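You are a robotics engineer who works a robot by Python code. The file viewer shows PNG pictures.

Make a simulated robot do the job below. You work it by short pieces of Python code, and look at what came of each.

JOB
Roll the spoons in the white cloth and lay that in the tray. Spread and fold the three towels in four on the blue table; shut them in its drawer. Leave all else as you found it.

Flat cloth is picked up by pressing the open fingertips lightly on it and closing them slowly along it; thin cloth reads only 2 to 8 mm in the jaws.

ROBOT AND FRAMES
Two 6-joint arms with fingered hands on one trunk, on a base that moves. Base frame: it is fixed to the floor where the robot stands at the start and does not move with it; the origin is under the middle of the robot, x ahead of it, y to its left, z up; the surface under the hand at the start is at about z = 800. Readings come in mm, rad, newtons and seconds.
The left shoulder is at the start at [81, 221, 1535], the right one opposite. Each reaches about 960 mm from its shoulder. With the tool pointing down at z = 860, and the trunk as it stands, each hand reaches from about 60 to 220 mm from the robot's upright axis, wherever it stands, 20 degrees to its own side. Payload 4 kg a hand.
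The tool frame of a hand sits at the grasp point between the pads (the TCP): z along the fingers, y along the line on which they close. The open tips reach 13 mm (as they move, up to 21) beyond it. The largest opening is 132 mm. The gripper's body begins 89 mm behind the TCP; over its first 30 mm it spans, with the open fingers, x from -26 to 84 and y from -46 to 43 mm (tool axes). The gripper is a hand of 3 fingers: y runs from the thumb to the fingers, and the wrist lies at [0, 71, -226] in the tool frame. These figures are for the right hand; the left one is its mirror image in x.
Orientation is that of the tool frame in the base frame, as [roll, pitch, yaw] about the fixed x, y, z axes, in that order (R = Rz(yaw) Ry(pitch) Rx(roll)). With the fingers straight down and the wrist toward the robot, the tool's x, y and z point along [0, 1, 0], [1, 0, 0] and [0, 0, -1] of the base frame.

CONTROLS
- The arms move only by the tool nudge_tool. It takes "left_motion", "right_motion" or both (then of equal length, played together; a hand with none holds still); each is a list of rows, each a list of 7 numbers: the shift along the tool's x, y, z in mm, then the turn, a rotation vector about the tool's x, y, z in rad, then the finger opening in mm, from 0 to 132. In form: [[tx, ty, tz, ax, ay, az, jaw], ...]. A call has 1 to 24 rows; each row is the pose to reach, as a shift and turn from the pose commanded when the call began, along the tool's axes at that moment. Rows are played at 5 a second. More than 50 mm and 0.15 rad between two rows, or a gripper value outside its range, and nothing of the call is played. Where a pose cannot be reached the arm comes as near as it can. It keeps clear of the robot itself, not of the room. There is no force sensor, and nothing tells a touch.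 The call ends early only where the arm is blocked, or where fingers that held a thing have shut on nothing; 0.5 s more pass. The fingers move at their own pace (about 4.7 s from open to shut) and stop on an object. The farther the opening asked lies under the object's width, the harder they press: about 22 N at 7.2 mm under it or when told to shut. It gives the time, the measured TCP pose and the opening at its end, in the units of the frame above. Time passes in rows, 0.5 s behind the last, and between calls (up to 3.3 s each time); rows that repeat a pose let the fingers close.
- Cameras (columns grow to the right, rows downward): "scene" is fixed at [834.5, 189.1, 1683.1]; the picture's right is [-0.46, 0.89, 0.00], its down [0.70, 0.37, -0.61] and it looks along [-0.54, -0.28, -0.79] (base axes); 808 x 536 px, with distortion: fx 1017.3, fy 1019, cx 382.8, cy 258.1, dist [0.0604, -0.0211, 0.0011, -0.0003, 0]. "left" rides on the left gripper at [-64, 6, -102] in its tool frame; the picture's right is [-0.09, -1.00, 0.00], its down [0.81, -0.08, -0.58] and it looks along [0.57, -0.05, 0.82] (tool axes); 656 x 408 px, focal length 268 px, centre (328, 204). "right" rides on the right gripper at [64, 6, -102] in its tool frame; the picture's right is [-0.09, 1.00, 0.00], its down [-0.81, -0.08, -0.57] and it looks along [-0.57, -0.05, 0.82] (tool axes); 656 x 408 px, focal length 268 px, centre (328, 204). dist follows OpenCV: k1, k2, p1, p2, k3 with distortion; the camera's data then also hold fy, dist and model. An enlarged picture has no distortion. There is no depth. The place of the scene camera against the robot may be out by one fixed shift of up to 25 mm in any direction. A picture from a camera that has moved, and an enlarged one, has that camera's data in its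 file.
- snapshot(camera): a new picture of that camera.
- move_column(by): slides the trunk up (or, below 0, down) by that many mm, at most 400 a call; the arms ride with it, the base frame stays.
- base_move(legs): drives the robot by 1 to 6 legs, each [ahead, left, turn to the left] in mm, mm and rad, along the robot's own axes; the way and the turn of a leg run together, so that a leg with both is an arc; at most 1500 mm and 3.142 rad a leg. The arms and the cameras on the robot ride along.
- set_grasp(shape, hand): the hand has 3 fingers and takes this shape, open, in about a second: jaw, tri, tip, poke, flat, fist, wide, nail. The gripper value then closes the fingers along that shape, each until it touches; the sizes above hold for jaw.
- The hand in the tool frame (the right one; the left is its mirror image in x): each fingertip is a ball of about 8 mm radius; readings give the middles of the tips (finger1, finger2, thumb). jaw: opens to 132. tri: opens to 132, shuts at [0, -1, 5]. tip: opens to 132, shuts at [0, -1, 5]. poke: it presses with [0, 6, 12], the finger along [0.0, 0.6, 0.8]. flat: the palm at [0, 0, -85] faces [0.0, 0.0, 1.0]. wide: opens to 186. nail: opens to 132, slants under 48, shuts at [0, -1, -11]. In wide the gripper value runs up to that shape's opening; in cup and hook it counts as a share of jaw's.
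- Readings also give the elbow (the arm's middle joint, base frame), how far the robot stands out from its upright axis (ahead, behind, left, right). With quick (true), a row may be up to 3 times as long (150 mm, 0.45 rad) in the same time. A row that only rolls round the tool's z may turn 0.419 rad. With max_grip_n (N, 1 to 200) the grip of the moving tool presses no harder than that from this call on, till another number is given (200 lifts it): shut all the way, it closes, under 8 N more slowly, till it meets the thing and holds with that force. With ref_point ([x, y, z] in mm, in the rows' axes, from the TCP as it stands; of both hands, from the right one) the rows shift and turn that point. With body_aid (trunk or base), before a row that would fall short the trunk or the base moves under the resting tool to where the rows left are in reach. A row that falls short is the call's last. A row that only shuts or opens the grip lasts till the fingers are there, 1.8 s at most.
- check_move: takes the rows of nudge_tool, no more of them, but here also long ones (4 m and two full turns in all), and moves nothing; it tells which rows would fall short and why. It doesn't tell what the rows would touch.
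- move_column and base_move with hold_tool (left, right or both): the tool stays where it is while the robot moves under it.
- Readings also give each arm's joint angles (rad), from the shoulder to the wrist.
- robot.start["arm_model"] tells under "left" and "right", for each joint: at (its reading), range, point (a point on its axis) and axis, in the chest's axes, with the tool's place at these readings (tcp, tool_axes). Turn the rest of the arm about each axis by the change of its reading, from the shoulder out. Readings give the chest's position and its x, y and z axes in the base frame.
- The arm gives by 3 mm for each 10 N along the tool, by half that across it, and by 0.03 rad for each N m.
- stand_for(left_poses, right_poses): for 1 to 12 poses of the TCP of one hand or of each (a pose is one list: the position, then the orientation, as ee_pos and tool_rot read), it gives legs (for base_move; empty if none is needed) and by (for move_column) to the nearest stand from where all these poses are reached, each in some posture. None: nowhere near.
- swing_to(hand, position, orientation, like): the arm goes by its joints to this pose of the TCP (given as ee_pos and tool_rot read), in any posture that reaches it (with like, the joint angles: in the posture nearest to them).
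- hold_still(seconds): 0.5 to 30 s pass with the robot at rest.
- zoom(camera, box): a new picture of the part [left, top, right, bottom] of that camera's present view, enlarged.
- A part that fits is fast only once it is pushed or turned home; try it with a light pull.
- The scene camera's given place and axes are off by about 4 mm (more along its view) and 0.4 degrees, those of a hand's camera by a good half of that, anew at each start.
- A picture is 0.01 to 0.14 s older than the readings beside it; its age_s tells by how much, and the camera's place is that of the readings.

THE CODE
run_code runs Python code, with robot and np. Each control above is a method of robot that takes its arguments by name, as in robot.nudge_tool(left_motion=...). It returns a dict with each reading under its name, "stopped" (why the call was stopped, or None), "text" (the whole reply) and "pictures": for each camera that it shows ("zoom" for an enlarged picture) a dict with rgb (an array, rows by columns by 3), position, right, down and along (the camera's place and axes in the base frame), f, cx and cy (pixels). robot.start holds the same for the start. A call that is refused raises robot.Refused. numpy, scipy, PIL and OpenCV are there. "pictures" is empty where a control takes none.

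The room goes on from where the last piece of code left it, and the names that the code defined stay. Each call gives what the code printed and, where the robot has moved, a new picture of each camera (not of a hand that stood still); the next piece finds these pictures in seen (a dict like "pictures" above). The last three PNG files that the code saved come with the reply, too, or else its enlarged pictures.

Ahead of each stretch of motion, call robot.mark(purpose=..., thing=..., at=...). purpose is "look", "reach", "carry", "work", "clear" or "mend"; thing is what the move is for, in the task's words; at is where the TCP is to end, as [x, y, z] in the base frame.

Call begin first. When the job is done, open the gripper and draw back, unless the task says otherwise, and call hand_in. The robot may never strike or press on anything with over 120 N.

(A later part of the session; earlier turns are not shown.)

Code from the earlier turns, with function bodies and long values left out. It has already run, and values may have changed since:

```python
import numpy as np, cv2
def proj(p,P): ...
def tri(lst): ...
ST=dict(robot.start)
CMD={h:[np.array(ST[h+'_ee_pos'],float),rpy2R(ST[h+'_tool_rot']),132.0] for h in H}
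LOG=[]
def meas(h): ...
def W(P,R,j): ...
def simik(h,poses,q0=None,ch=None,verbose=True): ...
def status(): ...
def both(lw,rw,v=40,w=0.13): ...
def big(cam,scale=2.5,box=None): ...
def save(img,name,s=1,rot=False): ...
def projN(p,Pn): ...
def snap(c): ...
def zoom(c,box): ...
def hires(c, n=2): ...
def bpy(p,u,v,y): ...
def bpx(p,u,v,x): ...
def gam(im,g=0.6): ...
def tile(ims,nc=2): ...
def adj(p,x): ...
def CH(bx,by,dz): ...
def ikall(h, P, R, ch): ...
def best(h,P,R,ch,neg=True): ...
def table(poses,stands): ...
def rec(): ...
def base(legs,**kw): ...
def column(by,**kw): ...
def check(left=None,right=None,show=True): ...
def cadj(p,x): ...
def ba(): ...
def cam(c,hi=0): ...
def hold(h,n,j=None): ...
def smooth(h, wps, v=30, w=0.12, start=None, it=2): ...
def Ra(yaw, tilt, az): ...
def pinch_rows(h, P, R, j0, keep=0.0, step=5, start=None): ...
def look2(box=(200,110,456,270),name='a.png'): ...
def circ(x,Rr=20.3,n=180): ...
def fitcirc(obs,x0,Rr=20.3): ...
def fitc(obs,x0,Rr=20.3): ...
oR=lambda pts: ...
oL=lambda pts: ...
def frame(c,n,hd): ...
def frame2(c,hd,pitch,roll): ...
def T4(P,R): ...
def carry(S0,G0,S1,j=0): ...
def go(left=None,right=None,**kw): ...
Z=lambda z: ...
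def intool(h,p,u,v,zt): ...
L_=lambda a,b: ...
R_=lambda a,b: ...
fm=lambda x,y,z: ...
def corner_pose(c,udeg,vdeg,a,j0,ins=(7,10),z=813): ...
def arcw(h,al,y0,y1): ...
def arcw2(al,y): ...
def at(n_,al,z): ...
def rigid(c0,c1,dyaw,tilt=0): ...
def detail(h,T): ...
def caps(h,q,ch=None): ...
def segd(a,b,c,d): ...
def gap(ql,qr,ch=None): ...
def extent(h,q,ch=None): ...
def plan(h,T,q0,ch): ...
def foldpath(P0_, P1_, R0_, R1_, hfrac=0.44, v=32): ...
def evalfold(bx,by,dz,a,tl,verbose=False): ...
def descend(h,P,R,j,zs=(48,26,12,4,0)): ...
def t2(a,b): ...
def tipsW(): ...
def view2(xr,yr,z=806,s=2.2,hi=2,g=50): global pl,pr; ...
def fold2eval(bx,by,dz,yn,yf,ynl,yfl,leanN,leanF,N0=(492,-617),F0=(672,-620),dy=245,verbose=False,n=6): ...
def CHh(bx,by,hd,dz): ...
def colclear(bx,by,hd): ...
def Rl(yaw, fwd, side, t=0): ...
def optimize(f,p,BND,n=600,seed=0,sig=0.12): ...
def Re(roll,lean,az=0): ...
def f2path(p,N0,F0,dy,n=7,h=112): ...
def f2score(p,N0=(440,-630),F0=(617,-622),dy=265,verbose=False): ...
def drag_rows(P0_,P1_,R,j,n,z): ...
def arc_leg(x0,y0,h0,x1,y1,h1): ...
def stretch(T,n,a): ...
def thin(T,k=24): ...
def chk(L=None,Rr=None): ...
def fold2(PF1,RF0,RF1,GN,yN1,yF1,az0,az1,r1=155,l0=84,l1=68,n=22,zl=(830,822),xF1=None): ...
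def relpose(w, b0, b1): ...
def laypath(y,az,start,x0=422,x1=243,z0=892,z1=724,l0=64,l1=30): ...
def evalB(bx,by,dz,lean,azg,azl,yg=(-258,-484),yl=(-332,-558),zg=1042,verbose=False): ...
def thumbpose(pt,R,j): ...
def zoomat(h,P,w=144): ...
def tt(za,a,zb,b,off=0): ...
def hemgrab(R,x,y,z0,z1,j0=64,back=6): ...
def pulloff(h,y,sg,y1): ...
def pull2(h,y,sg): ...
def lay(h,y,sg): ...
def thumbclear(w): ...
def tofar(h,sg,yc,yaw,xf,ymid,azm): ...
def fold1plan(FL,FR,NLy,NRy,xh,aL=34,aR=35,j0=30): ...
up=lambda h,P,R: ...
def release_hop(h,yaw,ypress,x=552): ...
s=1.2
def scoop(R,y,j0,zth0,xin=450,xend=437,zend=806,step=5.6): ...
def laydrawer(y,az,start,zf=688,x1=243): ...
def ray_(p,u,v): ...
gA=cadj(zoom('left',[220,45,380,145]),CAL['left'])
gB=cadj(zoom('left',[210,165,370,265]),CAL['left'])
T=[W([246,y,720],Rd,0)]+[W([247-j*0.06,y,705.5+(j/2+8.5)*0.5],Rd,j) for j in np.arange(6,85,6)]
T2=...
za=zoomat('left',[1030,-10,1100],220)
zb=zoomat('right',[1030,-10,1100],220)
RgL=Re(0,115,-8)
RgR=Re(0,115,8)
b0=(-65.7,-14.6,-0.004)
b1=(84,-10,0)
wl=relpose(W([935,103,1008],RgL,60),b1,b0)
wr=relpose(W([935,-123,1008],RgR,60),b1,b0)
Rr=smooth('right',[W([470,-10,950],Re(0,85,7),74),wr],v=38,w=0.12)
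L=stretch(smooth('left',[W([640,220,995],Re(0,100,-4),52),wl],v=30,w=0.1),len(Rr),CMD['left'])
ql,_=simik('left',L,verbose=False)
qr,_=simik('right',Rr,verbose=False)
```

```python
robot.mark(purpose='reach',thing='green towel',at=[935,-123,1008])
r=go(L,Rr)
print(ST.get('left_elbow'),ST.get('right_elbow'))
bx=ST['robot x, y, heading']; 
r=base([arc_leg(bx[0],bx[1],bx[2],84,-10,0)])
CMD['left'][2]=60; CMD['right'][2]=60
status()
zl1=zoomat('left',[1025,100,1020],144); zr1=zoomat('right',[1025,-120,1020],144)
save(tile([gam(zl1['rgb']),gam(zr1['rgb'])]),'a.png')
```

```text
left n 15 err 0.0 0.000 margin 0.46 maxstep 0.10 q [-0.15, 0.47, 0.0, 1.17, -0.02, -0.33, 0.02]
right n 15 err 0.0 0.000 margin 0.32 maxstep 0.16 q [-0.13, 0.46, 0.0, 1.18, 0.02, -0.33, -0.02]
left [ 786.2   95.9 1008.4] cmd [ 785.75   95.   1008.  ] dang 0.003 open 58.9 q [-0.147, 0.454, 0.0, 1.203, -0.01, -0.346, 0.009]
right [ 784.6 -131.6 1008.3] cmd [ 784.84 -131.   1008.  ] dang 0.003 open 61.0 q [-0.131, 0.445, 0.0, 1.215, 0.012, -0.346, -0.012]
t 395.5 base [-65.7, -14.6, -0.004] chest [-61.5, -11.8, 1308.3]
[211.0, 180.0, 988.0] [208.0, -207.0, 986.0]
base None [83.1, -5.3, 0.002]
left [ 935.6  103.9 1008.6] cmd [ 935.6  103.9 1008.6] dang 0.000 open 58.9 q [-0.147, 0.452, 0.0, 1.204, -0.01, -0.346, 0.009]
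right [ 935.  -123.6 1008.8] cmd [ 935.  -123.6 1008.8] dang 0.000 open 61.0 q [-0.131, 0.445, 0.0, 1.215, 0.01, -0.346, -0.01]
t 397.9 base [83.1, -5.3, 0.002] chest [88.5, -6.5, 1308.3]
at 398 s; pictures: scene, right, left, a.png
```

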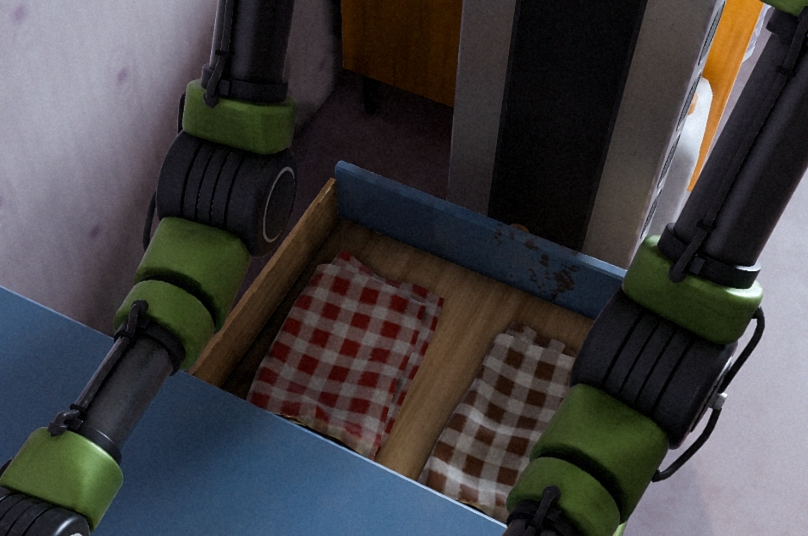

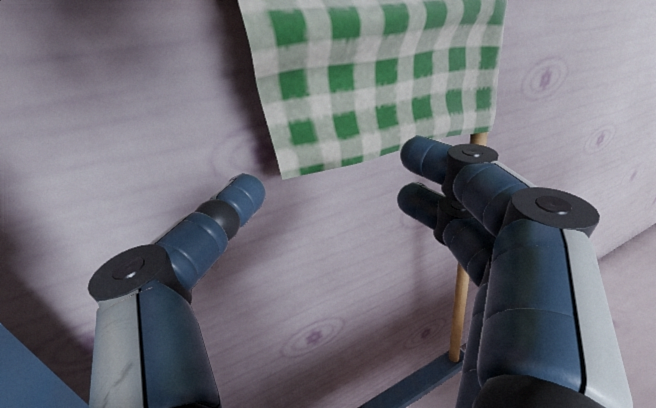

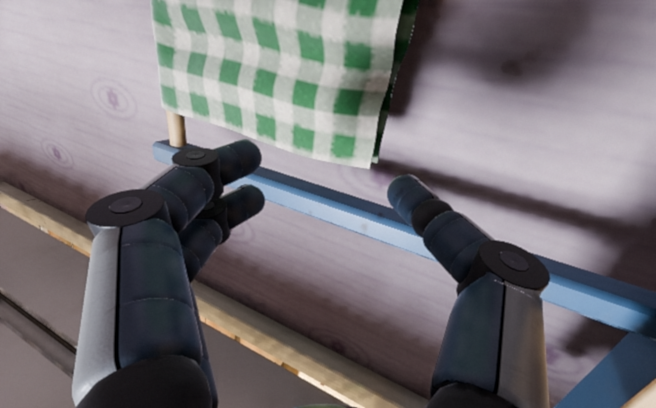

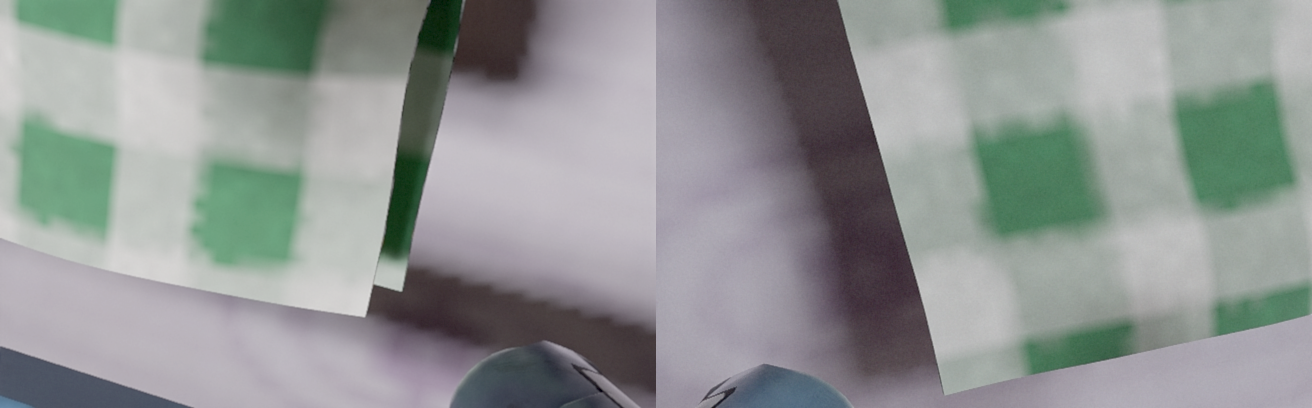

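```python
for x in (1005,1015,1025,1035,1045):
    print(x,'LF',bpx(zl1,366,316,x).round(1),'LB',bpx(zl1,402,291,x).round(1),'RF',bpx(zr1,288,394,x).round(1))
print(tri([(zl1,366,316),(zb,914-656,19)]))
print(zl1['position'],zr1['position'])
save(tile([gam(gA['rgb']),gam(gB['rgb'])]),'a.png'); print(gA['position'],gB['position'])
```

```text
1005 LF [1005.   109.6 1006. ] LB [1005.   104.4 1001.7] RF [1005.  -140.5 1002.1]
1015 LF [1015.   113.  1008.1] LB [1015.   107.5 1003.5] RF [1015.  -144.3 1004. ]
1025 LF [1025.   116.3 1010.2] LB [1025.   110.6 1005.3] RF [1025.  -148.1 1005.8]
1035 LF [1035.   119.7 1012.3] LB [1035.   113.6 1007.2] RF [1035.  -151.9 1007.6]
1045 LF [1045.   123.1 1014.4] LB [1045.   116.7 1009. ] RF [1045.  -155.7 1009.5]
(array([1026.83,  117.12, 1009.95]), [np.float64(0.6829499162546345), np.float64(0.6829499162545868)])
[831.37  50.96 969.63] [832.67 -75.09 970.33]
[ 600.75 -118.93  984.63] [ 600.75 -118.93  984.63]
at 398 s; pictures: a.png
```

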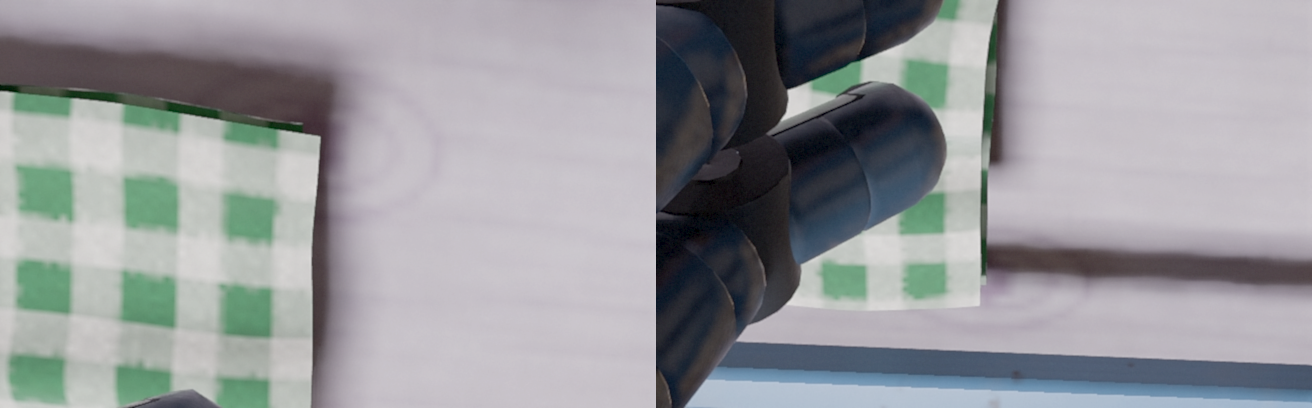

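```python
print('RF',tri([(zr1,288,394),(gA,321,136)]))
print('LF',tri([(zl1,366,316),(gB,324,306)]),tri([(zl1,366,316),(gB,324,306),(zb,914-656,19)]))
print('LB',tri([(zl1,402,291),(gB,330,284)]))
for x in (1015,1025,1035,1045,1055): print(x,bpx(gA,303,123,x).round(1))
```

```text
RF (array([1016.1 , -144.45, 1004.83]), [np.float64(0.7318281254976131), np.float64(0.7318281254976907)])
LF (array([1023.74,  116.52, 1010.79]), [np.float64(0.956386762137014), np.float64(0.956386762136692)]) (array([1025.05,  117.17, 1010.35]), [np.float64(0.7746429090943994), np.float64(1.4335710146066762), np.float64(1.241204127880441)])
LB (array([1045.41,  117.32, 1009.85]), [np.float64(0.8362849428239874), np.float64(0.8362849428239237)])
1015 [1015.  -147.6 1011.7]
1025 [1025.  -148.3 1012.4]
1035 [1035. -149. 1013.]
1045 [1045.  -149.7 1013.7]
1055 [1055.  -150.4 1014.3]
at 398 s; pictures: none, as the robot has not moved
```

```python
tl=thumbpose([1024,96,991],RgL,64); tr=thumbpose([1019,-123.5,986],RgR,64)
print(tl[0],tr[0])
L,Rr=both([tl],[tr],v=22,w=0.1)
robot.mark(purpose='reach',thing='green towel',at=tr[0].tolist())
r=go(L,Rr)
zl2=zoomat('left',[1030,105,1015],144); zr2=zoomat('right',[1028,-133,1012],144)
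save(tile([gam(zl2['rgb']),gam(zr2['rgb'])]),'a.png'); print(tipsW('left'),tipsW('right'))
```

```text
[1003.46   98.89 1026.01] [ 998.46 -126.39 1021.01]
left n 4 err 0.0 0.000 margin 0.78 maxstep 0.11 q [-0.14, 0.71, 0.0, 0.82, 0.02, -0.22, -0.02]
right n 4 err 0.0 0.000 margin 0.82 maxstep 0.10 q [-0.11, 0.68, 0.0, 0.86, 0.11, -0.23, -0.12]
left [1003.4   98.9 1025.9] cmd [1003.46   98.89 1026.01] dang 0.002 open 63.1 q [-0.138, 0.691, 0.0, 0.853, 0.017, -0.234, -0.019]
right [ 998.2 -126.2 1020.9] cmd [ 998.46 -126.39 1021.01] dang 0.005 open 63.3 q [-0.112, 0.661, 0.0, 0.892, 0.089, -0.237, -0.093]
t 399.5 base [83.0, -5.3, 0.002] chest [89.4, -6.5, 1308.3]
Traceback (most recent call last):
  File "code187", line 7, in <module>
    save(tile([gam(zl2['rgb']),gam(zr2['rgb'])]),'a.png'); print(tipsW('left'),tipsW('right'))
                                                                 ~~~~~^^^^^^^^
TypeError: tipsW() takes 0 positional arguments but 1 was given
at 399 s; pictures: scene, right, left, a.png
```

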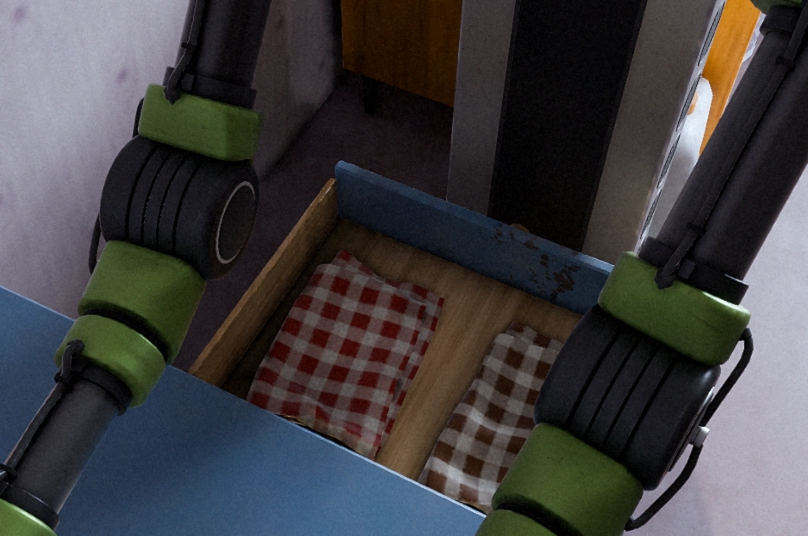

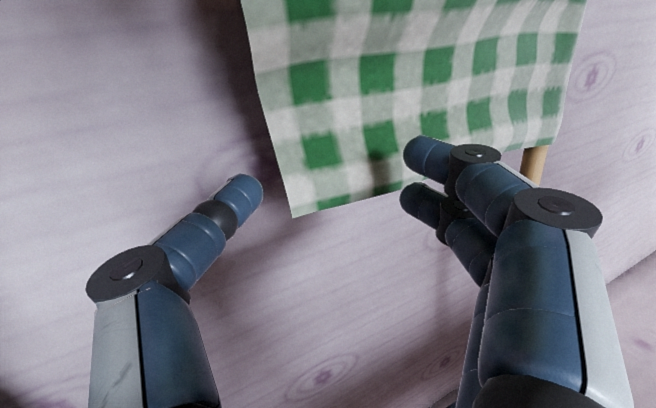

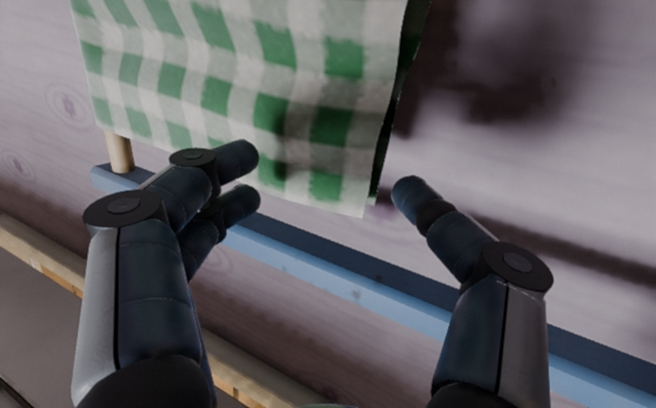

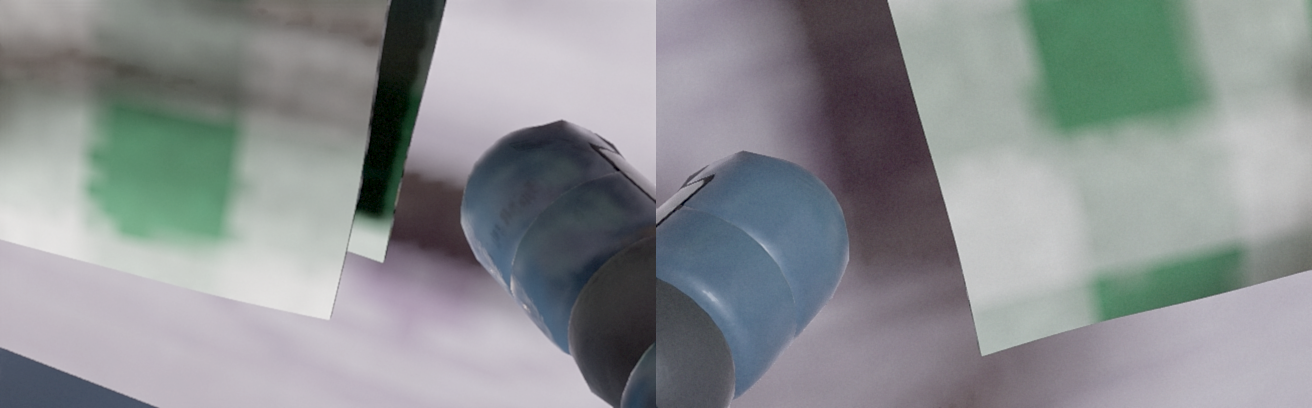

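```python
print('LF',tri([(zl1,366,316),(zl2,330,319)]),tri([(zl1,366,316),(zl2,330,319),(gB,324,306)]))
print('LB',tri([(zl1,402,291),(zl2,384,262)]),tri([(zl1,402,291),(zl2,384,262),(gB,330,284)]))
print('RF',tri([(zr1,288,394),(zr2,982-656,355)]),tri([(zr1,288,394),(zr2,982-656,355),(gA,321,136)]))
# front hem line near grasp point, from both views
print(tipsW())
# hem profile: sample hem pixel rays from close view against the older side view
def hemline(p,pts,xs=(1010,1020,1030)):
    for u,v in pts: print((u,v),[bpx(p,u,v,x).round(1).tolist() for x in xs])
hemline(zl2,[(348,245),(360,180),(376,90)]); hemline(zr2,[(306,280),(280,190),(255,90)])
```

```text
LF (array([1024.76,  116.32, 1010.6 ]), [np.float64(0.40745464729561803), np.float64(0.4074546472955261)]) (array([1024.75,  116.78, 1010.96]), [np.float64(0.8855227835613859), np.float64(0.3424256474249518), np.float64(1.0641533390928302)])
LB (array([1044.82,  116.74, 1009.32]), [np.float64(0.3174390610852044), np.float64(0.31743906108518155)]) (array([1045.73,  117.39, 1009.85]), [np.float64(0.7770061187190608), np.float64(0.13072785276968174), np.float64(0.8978240969804552)])
RF (array([1015.19, -144.4 , 1004.37]), [np.float64(0.38068599196479386), np.float64(0.3806859919647599)]) (array([1015.33, -144.36, 1004.76]), [np.float64(0.7427168176177661), np.float64(0.13588626307875795), np.float64(0.7480512659762723)])
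left 63.1 [[-11.9, 38.7, 5.4], [12.6, 39.2, 5.2], [0.4, -41.3, 4.2]] [[990.4, 88.7, 1063.2], [993.4, 113.0, 1063.6], [1024.5, 96.3, 990.3]]
right 63.3 [[12.1, 39.8, 5.0], [-12.0, 39.7, 4.8], [-0.3, -40.9, 3.9]] [[984.3, -115.9, 1059.1], [987.4, -139.8, 1058.9], [1019.0, -123.6, 985.6]]
None
(348, 245) [[1010.0, 99.3, 1008.2], [1020.0, 104.2, 1010.1], [1030.0, 109.0, 1012.0]]
(360, 180) [[1010.0, 92.2, 1008.5], [1020.0, 96.3, 1010.5], [1030.0, 100.5, 1012.4]]
(376, 90) [[1010.0, 82.9, 1009.1], [1020.0, 86.2, 1011.1], [1030.0, 89.5, 1013.0]]
(306, 280) [[1010.0, -132.3, 1003.7], [1020.0, -137.1, 1005.5], [1030.0, -141.9, 1007.4]]
(280, 190) [[1010.0, -121.9, 1003.3], [1020.0, -125.8, 1005.2], [1030.0, -129.7, 1007.0]]
(255, 90) [[1010.0, -111.4, 1003.3], [1020.0, -114.4, 1005.2], [1030.0, -117.4, 1007.0]]
at 399 s; pictures: none, as the robot has not moved
```

```python
L=hemgrab(RgL,1034,96,991,1040); Rr=hemgrab(RgR,1027,-123.5,986,1034)
robot.mark(purpose='reach',thing='green towel',at=Rr[-1][0].tolist())
r=go(L,Rr,max_grip_n=22); tipsW()
a=zoomat('left',CMD['left'][0],160); b=zoomat('right',CMD['right'][0],160)
save(tile([gam(a['rgb']),gam(b['rgb'])]),'a.png')
```

```text
left n 18 err 0.0 0.000 margin 0.71 maxstep 0.07 q [-0.14, 0.78, 0.0, 0.75, 0.02, -0.22, -0.02]
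right n 18 err 0.0 0.000 margin 0.77 maxstep 0.05 q [-0.11, 0.74, 0.0, 0.81, 0.11, -0.24, -0.11]
left [1021.    96.9 1046.5] cmd [1021.85   97.   1046.01] dang 0.003 open 5.9 q [-0.138, 0.757, 0.0, 0.796, 0.019, -0.243, -0.023]
right [1014.8 -124.4 1040.6] cmd [1014.85 -124.5  1040.01] dang 0.004 open 7.2 q [-0.112, 0.721, 0.0, 0.845, 0.086, -0.251, -0.087]
t 404.6 base [83.1, -5.3, 0.002] chest [89.8, -6.5, 1308.3]
left 5.9 [[-11.8, 6.1, 3.8], [12.0, 6.7, 3.0], [0.2, -3.8, 0.1]] [[1020.2, 85.1, 1053.6], [1022.6, 108.8, 1053.9], [1022.7, 96.9, 1043.1]]
right 7.2 [[12.0, 7.1, 3.4], [-12.2, 7.3, 3.2], [0.3, -1.9, -0.5]] [[1013.2, -112.5, 1048.5], [1016.3, -136.5, 1048.6], [1015.1, -124.1, 1038.7]]
at 405 s; pictures: scene, right, left, a.png
```

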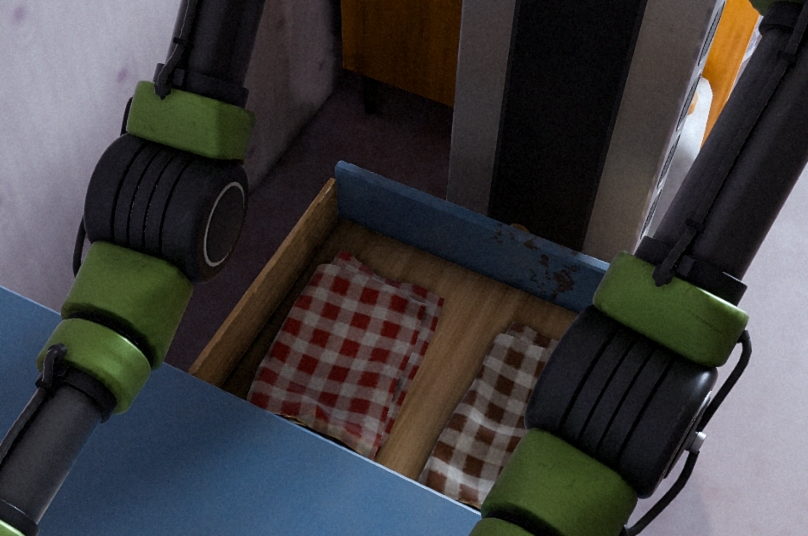

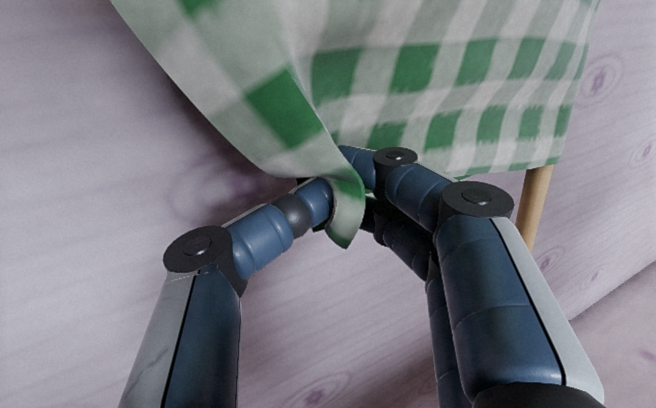

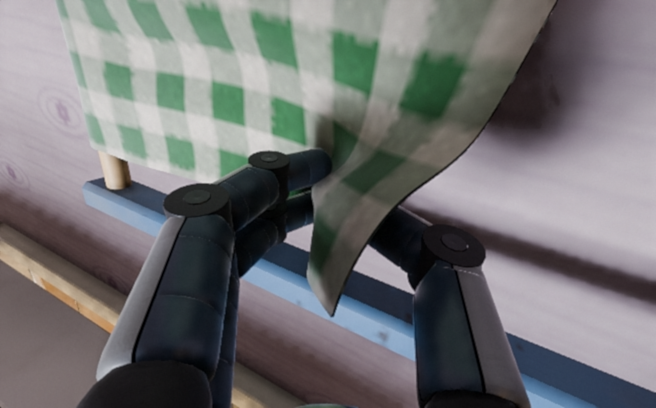

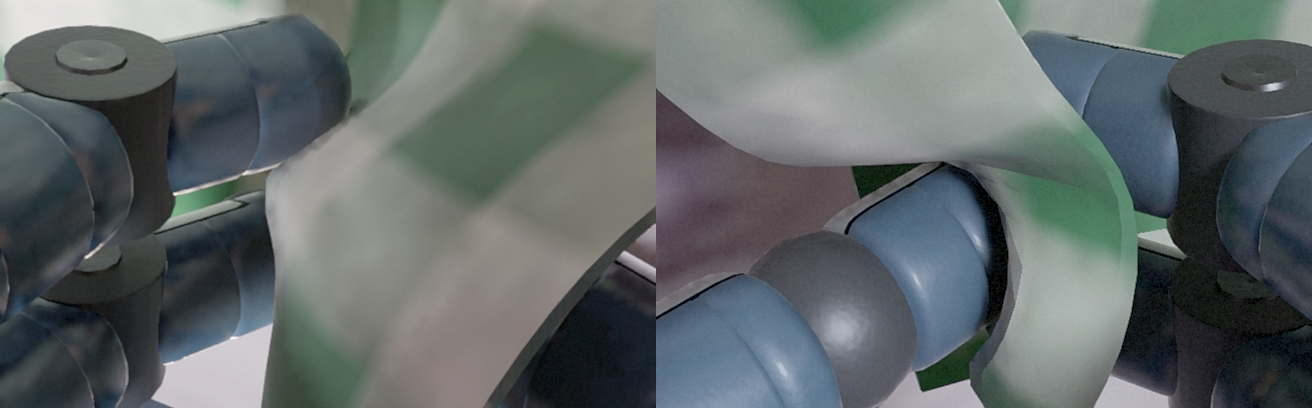

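```python
L=smooth('left',[W([960,97,1062],Re(0,114,-8),0),W([897,97,1098],Re(0,113,-8),0)],v=20,w=0.1)
Rr=stretch(smooth('right',[W([956,-124.5,1058],Re(0,114,8),0),W([895,-124.5,1095],Re(0,113,8),0)],v=20,w=0.1),len(L),CMD['right'])
robot.mark(purpose='carry',thing='green towel',at=[895,-124.5,1095])
r=go(L,Rr); tipsW()
```

```text
left n 8 err 0.0 0.000 margin 0.86 maxstep 0.12 q [-0.17, 0.39, 0.0, 1.59, -0.04, -0.7, 0.04]
right n 8 err 0.0 0.000 margin 0.91 maxstep 0.11 q [-0.14, 0.37, 0.0, 1.6, -0.0, -0.7, 0.0]
left [ 896.   97. 1098.] cmd [ 897.   97. 1098.] dang 0.003 open 5.5 q [-0.171, 0.379, 0.0, 1.604, -0.04, -0.705, 0.04]
right [ 894.5 -124.3 1094.9] cmd [ 895.  -124.5 1095. ] dang 0.004 open 7.2 q [-0.14, 0.365, 0.0, 1.62, -0.009, -0.712, 0.007]
t 406.9 base [83.0, -5.3, 0.002] chest [88.8, -6.6, 1308.3]
left 5.5 [[-11.8, 6.1, 3.8], [12.0, 6.7, 3.0], [0.2, -3.8, 0.1]] [[895.4, 85.2, 1105.1], [897.8, 108.9, 1105.3], [897.6, 97.0, 1094.5]]
right 7.2 [[12.0, 7.1, 3.4], [-12.2, 7.3, 3.2], [0.3, -1.9, -0.5]] [[893.2, -112.4, 1102.8], [896.3, -136.4, 1102.9], [894.7, -124.0, 1093.0]]
at 407 s; pictures: scene, right, left
```

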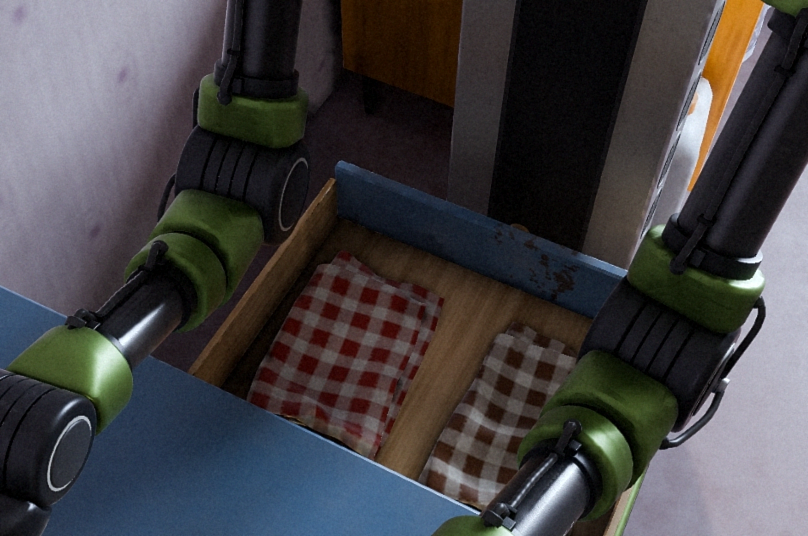

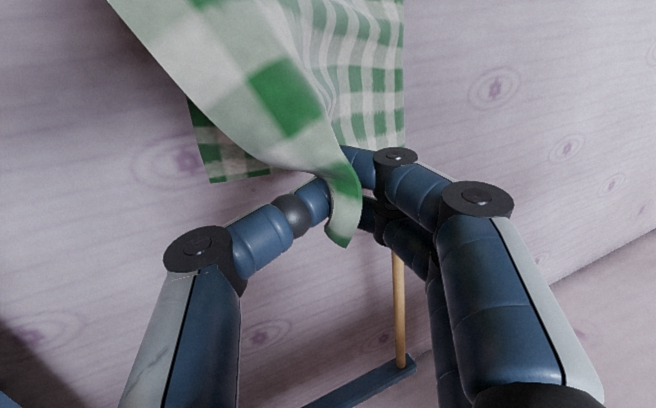

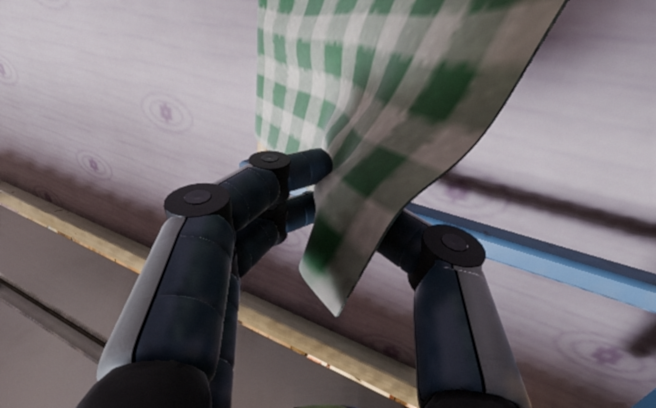

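```python
L=pull2('left',97,-1); Rr=pull2('right',-124.5,1)
if len(L)!=len(Rr): n=max(len(L),len(Rr)); L=stretch(L,n,CMD['left']); Rr=stretch(Rr,n,CMD['right'])
robot.mark(purpose='carry',thing='green towel',at=[715,-124.5,1440])
r=go(L,Rr); tipsW()
```

```text
left n 16 err 0.0 0.000 margin 0.18 maxstep 0.09 q [-0.26, 0.78, 0.0, 2.36, -0.12, -1.83, 0.0]
right n 16 err 0.0 0.000 margin 0.17 maxstep 0.09 q [-0.22, 0.77, 0.0, 2.37, -0.08, -1.84, -0.0]
left [ 714.6   96.7 1439.6] cmd [ 715.   97. 1440.] dang 0.003 open 5.5 q [-0.265, 0.775, 0.0, 2.374, -0.122, -1.834, 0.0]
right [ 714.2 -123.8 1440.1] cmd [ 715.  -124.5 1440. ] dang 0.005 open 7.2 q [-0.222, 0.773, 0.0, 2.388, -0.087, -1.845, 0.0]
t 411.5 base [83.0, -5.3, 0.002] chest [88.7, -6.5, 1308.3]
left 5.5 [[-11.8, 6.1, 3.8], [12.0, 6.7, 3.0], [0.2, -3.8, 0.1]] [[713.8, 84.9, 1446.7], [716.2, 108.6, 1446.9], [716.3, 96.7, 1436.2]]
right 7.2 [[12.0, 7.1, 3.4], [-12.2, 7.3, 3.2], [0.3, -1.9, -0.5]] [[712.6, -111.9, 1448.0], [715.6, -135.9, 1448.0], [714.5, -123.5, 1438.2]]
at 412 s; pictures: scene, right, left
```

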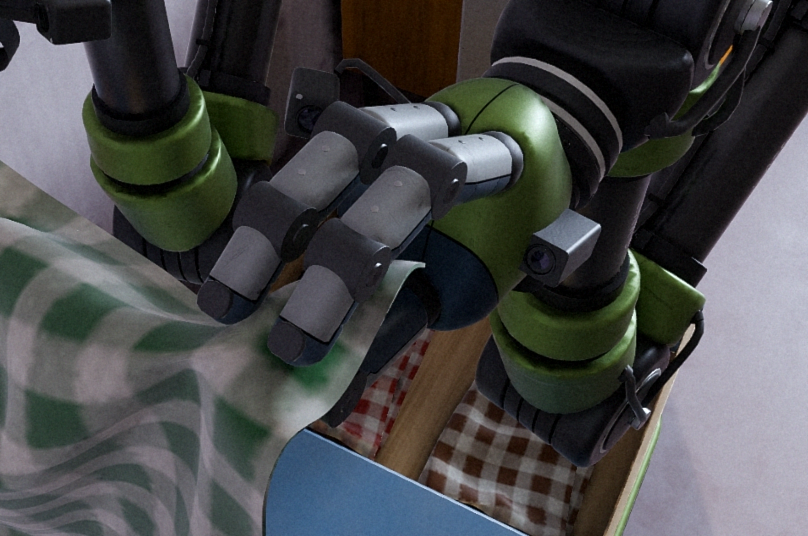

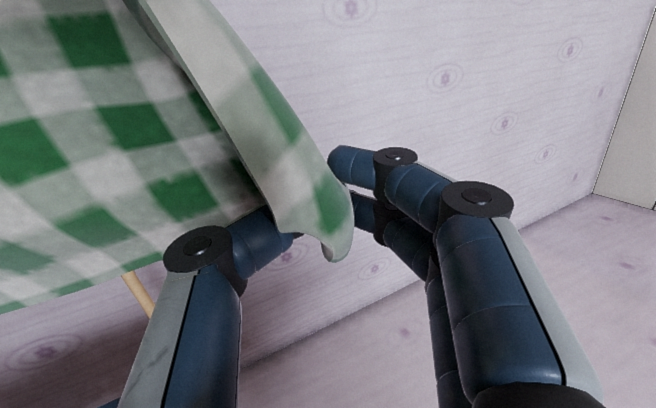

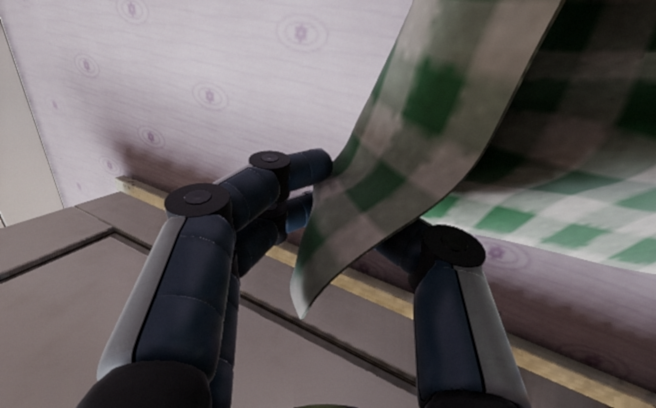

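```python
pl=cam('left'); pr=cam('right')
import cv2
ims=[]
for p,y in ((pl,117),(pr,-144)):
    im=gam(p['rgb']).copy()
    for z in range(1400,1000,-40):
        for x,c in ((735,(255,0,0)),(800,(0,0,255))):
            u,v=proj(p,np.array([x,y,z],float)); cv2.circle(im,(int(u),int(v)),3,c,-1)
    ims.append(im)
save(tile(ims),'a.png')
```

```text
at 415 s; pictures: a.png
```

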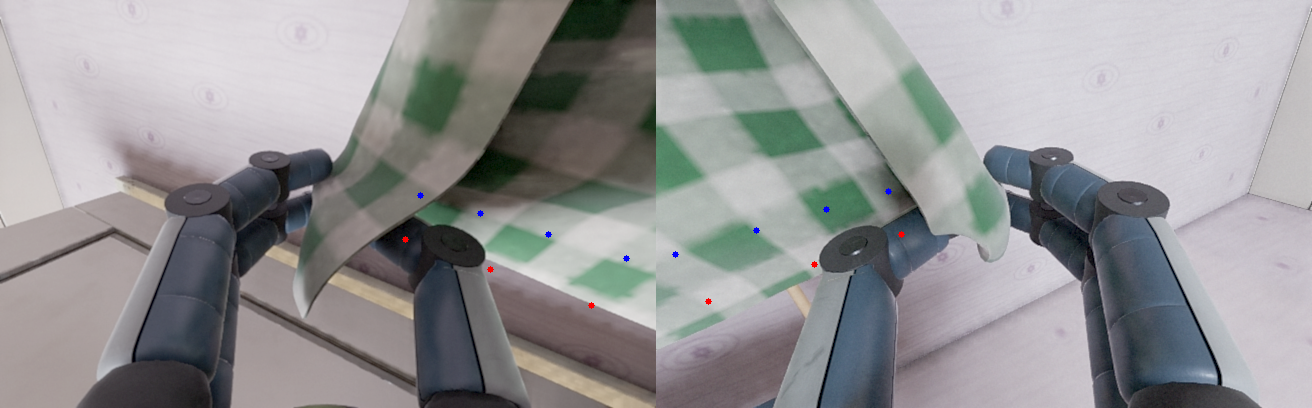

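```python
print({k:v for k,v in ST.items() if 'out' in k or 'elbow' in k})
bx=ST['robot x, y, heading']
robot.mark(purpose='carry',thing='green towel',at=[722,-491,1440])
r=base([arc_leg(bx[0],bx[1],bx[2],90,-370,0)])
CMD['left'][2]=0; CMD['right'][2]=0
status(); print({k:v for k,v in ST.items() if 'out' in k or 'elbow' in k})
```

```text
{'left_elbow': [444.0, 139.0, 1067.0], 'right_elbow': [447.0, -163.0, 1067.0], 'stands out': [640.0, 290.0, 310.0, 310.0], "left joints allow a turn about the tool's z of": [3.142, -2.967], "right joints allow a turn about the tool's z of": [2.967, -3.142]}
base None [90.7, -370.1, -0.004]
left [ 721.3 -274.4 1439.6] cmd [ 721.3 -274.4 1439.6] dang 0.000 open 5.5 q [-0.267, 0.775, 0.0, 2.372, -0.122, -1.833, 0.0]
right [ 718.8 -495.3 1439.6] cmd [ 718.8 -495.3 1439.6] dang 0.000 open 7.2 q [-0.22, 0.773, 0.0, 2.386, -0.086, -1.845, 0.0]
t 418.0 base [90.7, -370.1, -0.004] chest [94.3, -370.3, 1308.3]
{'left_elbow': [451.0, -228.0, 1067.0], 'right_elbow': [451.0, -530.0, 1066.0], 'stands out': [640.0, 290.0, 310.0, 310.0], "left joints allow a turn about the tool's z of": [3.142, -2.967], "right joints allow a turn about the tool's z of": [2.967, -3.142]}
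at 418 s; pictures: scene, right, left
```

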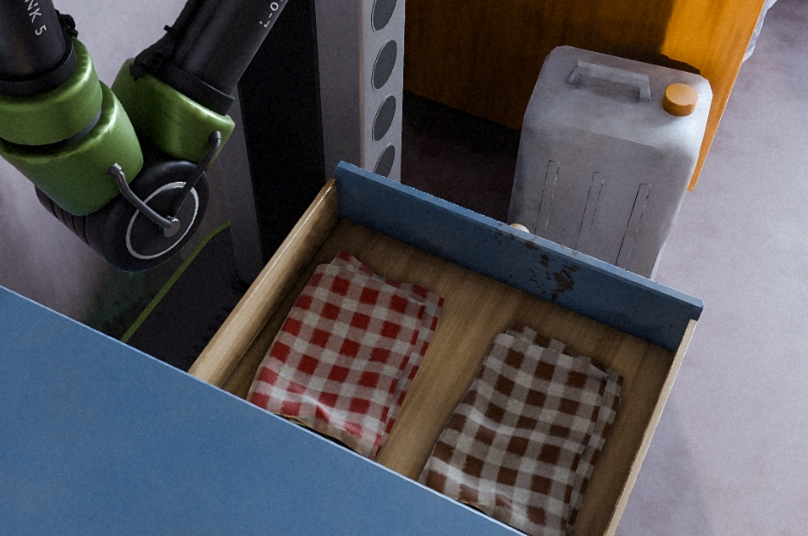

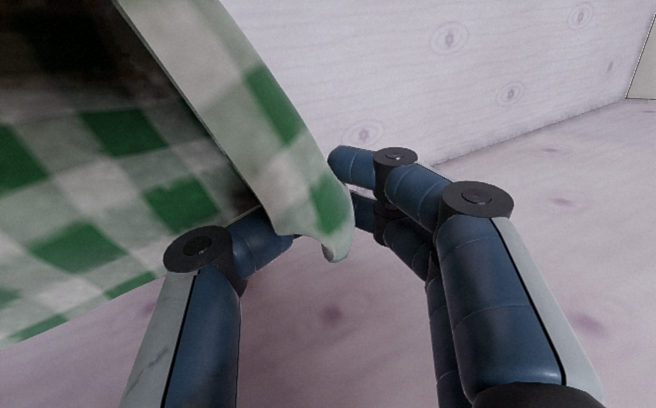

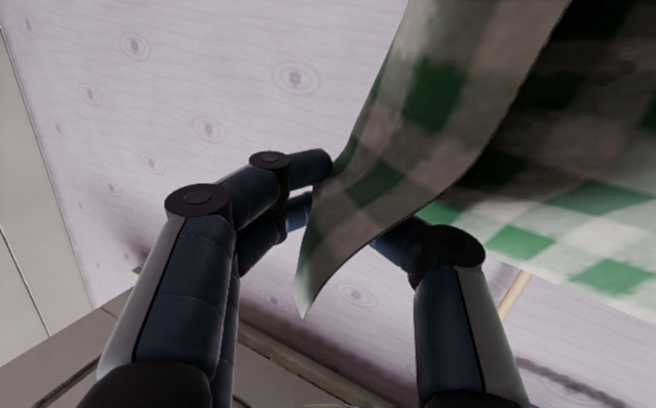

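```python
import re
print(LOG[-1][:900])
for t in LOG[-48:]:
    m=re.findall(r'ee_pos[^\[]*\[([^\]]*)\]',t); o=re.findall(r'opening[^\d\-]*([\d\.]+)',t); tt_=re.findall(r'\bt\b[^\d]*([\d\.]+)',t)
    print(tt_[:1],m,o)
```

```text
t: 411.5
left_ee_pos: [714.6, 96.7, 1439.6]
left_tool_rot: [1.133, 0.001, 1.429]
left_opening: 5.5
left_shape: jaw
left_fingertips: [[-11.8, 6.1, 3.8], [12.0, 6.7, 3.0], [0.2, -3.8, 0.1]]
left_joint angles: [-0.265, 0.775, 0.0, 2.374, -0.122, -1.834, 0.0]
left_elbow: [444.0, 139.0, 1067.0]
right_ee_pos: [714.2, -123.8, 1440.1]
right_tool_rot: [1.131, -0.002, 1.707]
right_opening: 7.2
right_shape: jaw
right_fingertips: [[12.0, 7.1, 3.4], [-12.2, 7.3, 3.2], [0.3, -1.9, -0.5]]
right_joint angles: [-0.222, 0.773, 0.0, 2.388, -0.087, -1.845, 0.0]
right_elbow: [447.0, -163.0, 1067.0]
left joints allow a turn about the tool's z of: [3.142, -2.967]
right joints allow a turn about the tool's z of: [2.967, -3.142]
trunk travel left (down, up): [-561.0, 279.0]
robot x, y, heading: [83.0, -5.3, 0.002]
stands out: [640.0, 290.0, 310.0, 310.0]
chest position: [88.7, -6.5, 1308.3]
chest axes: [[1.0, 0.
['204.1'] ['508.1, -382.1, 824.8', '510.5, -619.2, 823.7'] ['2.7', '2.9']
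['206.3'] ['498.3, -369.8, 819.9', '501.8, -620.1, 820.1'] ['24.1', '23.2']
['207.9'] ['478.2, -368.1, 816.6', '491.9, -619.3, 817.5'] ['24.1', '23.4']
['210.4'] ['500.0, -380.7, 816.4', '503.5, -609.5, 815.9'] ['30.0', '30.0']
['220.6'] ['615.0, -617.8, 883.3', '389.2, -601.7, 789.4'] ['34.6', '83.2']
['224.4'] ['602.8, -612.9, 813.6', '435.6, -624.8, 798.8'] ['7.4', '0.0']
['225.7'] ['603.6, -612.9, 813.9', '433.1, -624.3, 812.2'] ['5.9', '0.0']
['228.4'] ['603.4, -612.9, 813.9', '432.8, -624.4, 812.1'] ['5.9', '0.0']
['230.8'] ['603.5, -574.5, 872.0', '433.7, -580.6, 875.8'] ['5.7', '0.0']
['235.2'] ['600.9, -380.4, 832.1', '434.4, -364.2, 823.4'] ['5.5', '0.0']
['237.4'] ['604.7, -362.5, 837.9', '433.8, -363.7, 823.7'] ['38.6', '0.0']
['240.1'] ['599.8, -425.4, 911.9', '433.6, -364.2, 823.8'] ['44.5', '0.0']
['244.2'] ['600.2, -425.9, 911.9', '377.3, -394.1, 812.5'] ['44.5', '72.8']
['247.9'] ['600.2, -426.0, 911.8', '378.6, -415.5, 789.2'] ['44.5', '91.4']
['253.7'] ['679.8, -140.7, 959.7', '434.3, -412.6, 805.6'] ['44.5', '0.0']
['256.3'] ['680.0, -140.7, 959.4', '510.6, -412.8, 1014.2'] ['44.5', '0.0']
['268.4'] ['518.1, 165.4, 959.7', '243.0, -132.2, 727.6'] ['44.5', '0.0']
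['273.7'] ['518.1, 165.4, 959.7', '329.6, -149.6, 880.2'] ['44.5', '60.0']
['276.9'] ['783.0, 2.2, 1009.6', '782.5, -224.3, 1009.5'] ['59.3', '60.0']
['281.2'] ['1002.7, -255.0, 1024.7', '1002.7, -488.2, 1021.9'] ['63.5', '63.1']
['286.3'] ['1022.5, -255.0, 1045.7', '1018.9, -484.7, 1042.4'] ['7.6', '6.8']
['288.3'] ['896.7, -255.0, 1097.3', '897.4, -485.1, 1097.2'] ['4.2', '6.7']
['292.3'] ['715.7, -255.4, 1440.3', '716.1, -485.7, 1440.8'] ['4.2', '6.7']
['300.9'] ['882.6, -331.6, 1244.9', '883.0, -564.6, 1244.7'] ['3.6', '6.7']
['307.2'] ['434.5, -329.3, 809.8', '433.9, -562.8, 810.1'] ['3.6', '6.7']
['309.1'] ['415.6, -329.4, 854.9', '414.8, -563.1, 853.2'] ['38.4', '39.0']
['314.8'] ['838.9, -333.5, 889.2', '839.4, -563.8, 889.2'] ['30.4', '30.0']
['316.4'] ['809.5, -335.3, 815.4', '806.3, -570.5, 815.3'] ['30.8', '31.0']
['320.1'] ['884.8, -329.9, 831.6', '880.5, -576.2, 831.7'] ['31.0', '30.8']
['322.8'] ['872.4, -338.2, 812.2', '870.7, -567.9, 816.0'] ['12.2', '0.0']
['324.1'] ['843.3, -339.6, 858.8', '839.9, -565.5, 858.1'] ['12.2', '0.0']
['329.5'] ['483.1, -336.2, 823.6', '482.4, -565.1, 823.5'] ['12.2', '0.0']
['332.1'] ['553.4, -337.7, 815.4', '553.7, -565.2, 815.9'] ['31.0', '30.4']
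['337.0'] ['502.1, -338.4, 847.3', '502.8, -564.8, 847.9'] ['29.4', '29.8']
['344.8'] ['597.6, -570.8, 883.8', '385.2, -557.7, 782.3'] ['35.7', '90.6']
['350.5'] ['585.1, -566.0, 814.1', '434.0, -577.9, 806.8'] ['7.6', '8.4']
['355.7'] ['583.3, -344.7, 838.5', '433.4, -331.0, 819.8'] ['6.5', '6.8']
['359.0'] ['583.4, -345.6, 915.9', '431.3, -331.8, 820.3'] ['41.8', '5.9']
['364.3'] ['583.5, -345.3, 915.3', '373.8, -372.5, 788.7'] ['41.8', '95.2']
['370.5'] ['716.6, -79.0, 975.8', '433.4, -376.5, 806.4'] ['41.8', '0.0']
['373.1'] ['716.7, -78.7, 975.8', '504.6, -366.4, 1010.4'] ['41.8', '0.0']
['385.8'] ['548.0, 289.7, 975.6', '245.8, 99.4, 721.6'] ['41.8', '0.0']
['391.2'] ['548.0, 289.7, 975.5', '329.7, 79.6, 880.2'] ['41.8', '84.0']
['395.5'] ['786.2, 95.9, 1008.4', '784.6, -131.6, 1008.3'] ['58.9', '61.0']
['399.5'] ['1003.4, 98.9, 1025.9', '998.2, -126.2, 1020.9'] ['63.1', '63.3']
['404.6'] ['1021.0, 96.9, 1046.5', '1014.8, -124.4, 1040.6'] ['5.9', '7.2']
['406.9'] ['896.0, 97.0, 1098.0', '894.5, -124.3, 1094.9'] ['5.5', '7.2']
['411.5'] ['714.6, 96.7, 1439.6', '714.2, -123.8, 1440.1'] ['5.5', '7.2']
at 418 s; pictures: none, as the robot has not moved
```

```python
yL,yR=-332,-560
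La,Lb=lay('left',yL,-1); Ra_,Rb=lay('right',yR,1)
n=max(len(La),len(Ra_)); La=stretch(La,n,CMD['left']) if len(La)!=n else La; Ra_=stretch(Ra_,n,CMD['right']) if len(Ra_)!=n else Ra_
print(len(La),len(Ra_),len(Lb),len(Rb),[round(a[0][1]-b[0][1]) for a,b in zip(La,Ra_)])
qs,_=simik('right',Ra_+Rb,verbose=True)
print([np.round(extent('right',q)) for q in qs[::3]])
```

```text
13 13 23 23 [222, 222, 223, 224, 224, 225, 226, 226, 227, 227, 228, 228, 228]
right n 36 err 0.0 0.000 margin 0.17 maxstep 0.09 q [-0.04, -0.88, 0.0, 2.18, 0.13, -0.57, -0.19]
[array([[ 124., -637., 1006.],
       [ 754., -429., 1484.],
       [ 448., -526., 1064.]]), array([[ 124., -637., 1005.],
       [ 801., -450., 1453.],
       [ 452., -548., 1063.]]), array([[ 124., -651., 1002.],
       [ 841., -467., 1424.],
       [ 451., -563., 1060.]]), array([[ 124., -661.,  999.],
       [ 877., -483., 1399.],
       [ 449., -573., 1057.]]), array([[ 124., -665.,  985.],
       [ 896., -489., 1359.],
       [ 436., -577., 1043.]]), array([[ 124., -664.,  940.],
       [ 853., -489., 1353.],
       [ 382., -576.,  998.]]), array([[ 124., -664.,  897.],
       [ 786., -489., 1353.],
       [ 300., -576.,  955.]]), array([[ 124., -664.,  875.],
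       [ 719., -489., 1353.],
       [ 203., -576.,  933.]]), array([[  45., -665.,  879.],
       [ 651., -489., 1353.],
       [ 103., -577.,  937.]]), array([[ -47., -665.,  878.],
       [ 582., -489., 1353.],
       [  11., -577.,  966.]]), array([[-115., -667.,  828.],
       [ 515., -489., 1353.],
       [ -57., -579., 1006.]]), array([[-152., -671.,  781.],
       [ 464., -489., 1353.],
       [ -94., -583., 1037.]])]
at 418 s; pictures: none, as the robot has not moved
```

```python
robot.mark(purpose='carry',thing='green towel',at=[882,yR,1245])
r=go(La,Ra_); tipsW()
```

```text
left n 13 err 0.0 0.000 margin 0.20 maxstep 0.06 q [-0.29, 0.72, 0.0, 1.8, -0.13, -1.62, 0.09]
right n 13 err 0.0 0.000 margin 0.18 maxstep 0.05 q [-0.01, 0.69, 0.0, 1.87, 0.11, -1.66, -0.08]
left [ 882.  -331.  1245.9] cmd [ 882. -332. 1245.] dang 0.004 open 5.5 q [-0.293, 0.721, 0.0, 1.813, -0.126, -1.632, 0.091]
right [ 882.  -559.5 1245.7] cmd [ 882. -560. 1245.] dang 0.004 open 7.2 q [-0.01, 0.688, 0.0, 1.887, 0.108, -1.667, -0.073]
t 422.1 base [90.7, -370.1, -0.004] chest [94.9, -369.8, 1308.3]
left 5.5 [[-11.8, 6.1, 3.8], [12.0, 6.7, 3.0], [0.2, -3.8, 0.1]] [[883.9, -343.2, 1252.1], [886.5, -319.5, 1252.7], [882.2, -330.8, 1242.1]]
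right 7.2 [[12.0, 7.1, 3.4], [-12.2, 7.3, 3.2], [0.3, -1.9, -0.5]] [[883.5, -547.2, 1252.9], [886.6, -571.2, 1253.1], [881.5, -559.3, 1243.8]]
at 422 s; pictures: scene, right, left
```

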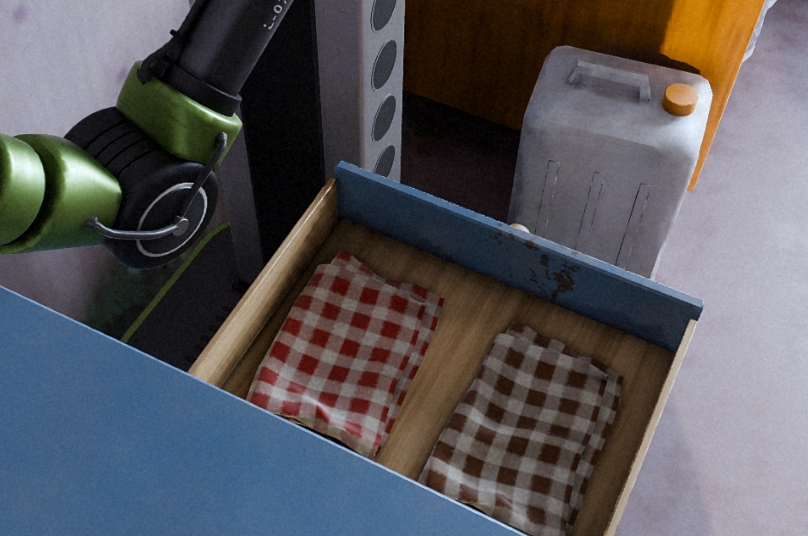

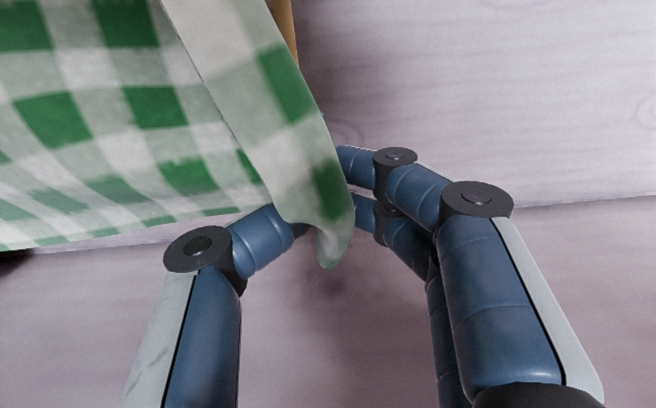

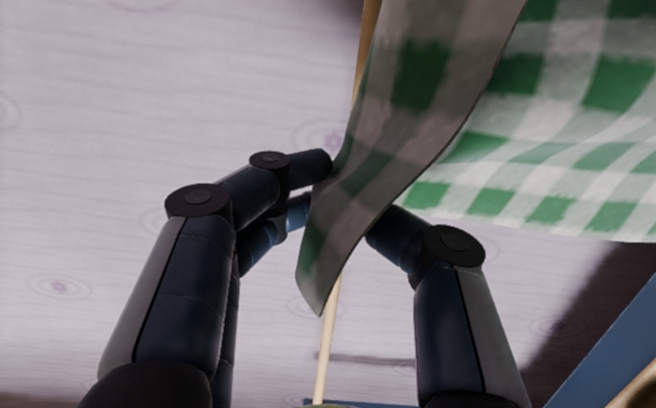

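```python
robot.mark(purpose='work',thing='green towel',at=[434,yR,810])
r=go(Lb,Rb); tipsW()
```

```text
left n 23 err 0.0 0.000 margin 0.27 maxstep 0.10 q [-1.25, -0.59, 0.0, 2.08, -0.7, -1.21, 1.27]
right n 23 err 0.0 0.000 margin 0.17 maxstep 0.09 q [-0.03, -0.88, 0.0, 2.18, 0.14, -0.57, -0.2]
left [ 434.4 -331.4  810.2] cmd [ 434. -332.  810.] dang 0.003 open 5.5 q [-1.239, -0.592, 0.0, 2.084, -0.695, -1.206, 1.267]
right [ 433.6 -558.8  810.8] cmd [ 434. -560.  810.] dang 0.002 open 7.2 q [-0.04, -0.881, 0.0, 2.18, 0.138, -0.571, -0.195]
t 428.1 base [90.7, -370.1, -0.004] chest [90.1, -369.0, 1308.3]
left 5.5 [[-11.8, 6.1, 3.8], [12.0, 6.7, 3.0], [0.0, -3.2, 0.0]] [[437.3, -343.7, 815.7], [440.0, -320.1, 816.4], [434.0, -331.3, 807.0]]
right 7.2 [[12.0, 7.1, 3.4], [-12.2, 7.3, 3.2], [0.3, -1.9, -0.5]] [[436.2, -546.3, 817.4], [439.4, -570.3, 817.6], [432.8, -558.6, 809.0]]
at 428 s; pictures: scene, right, left
```

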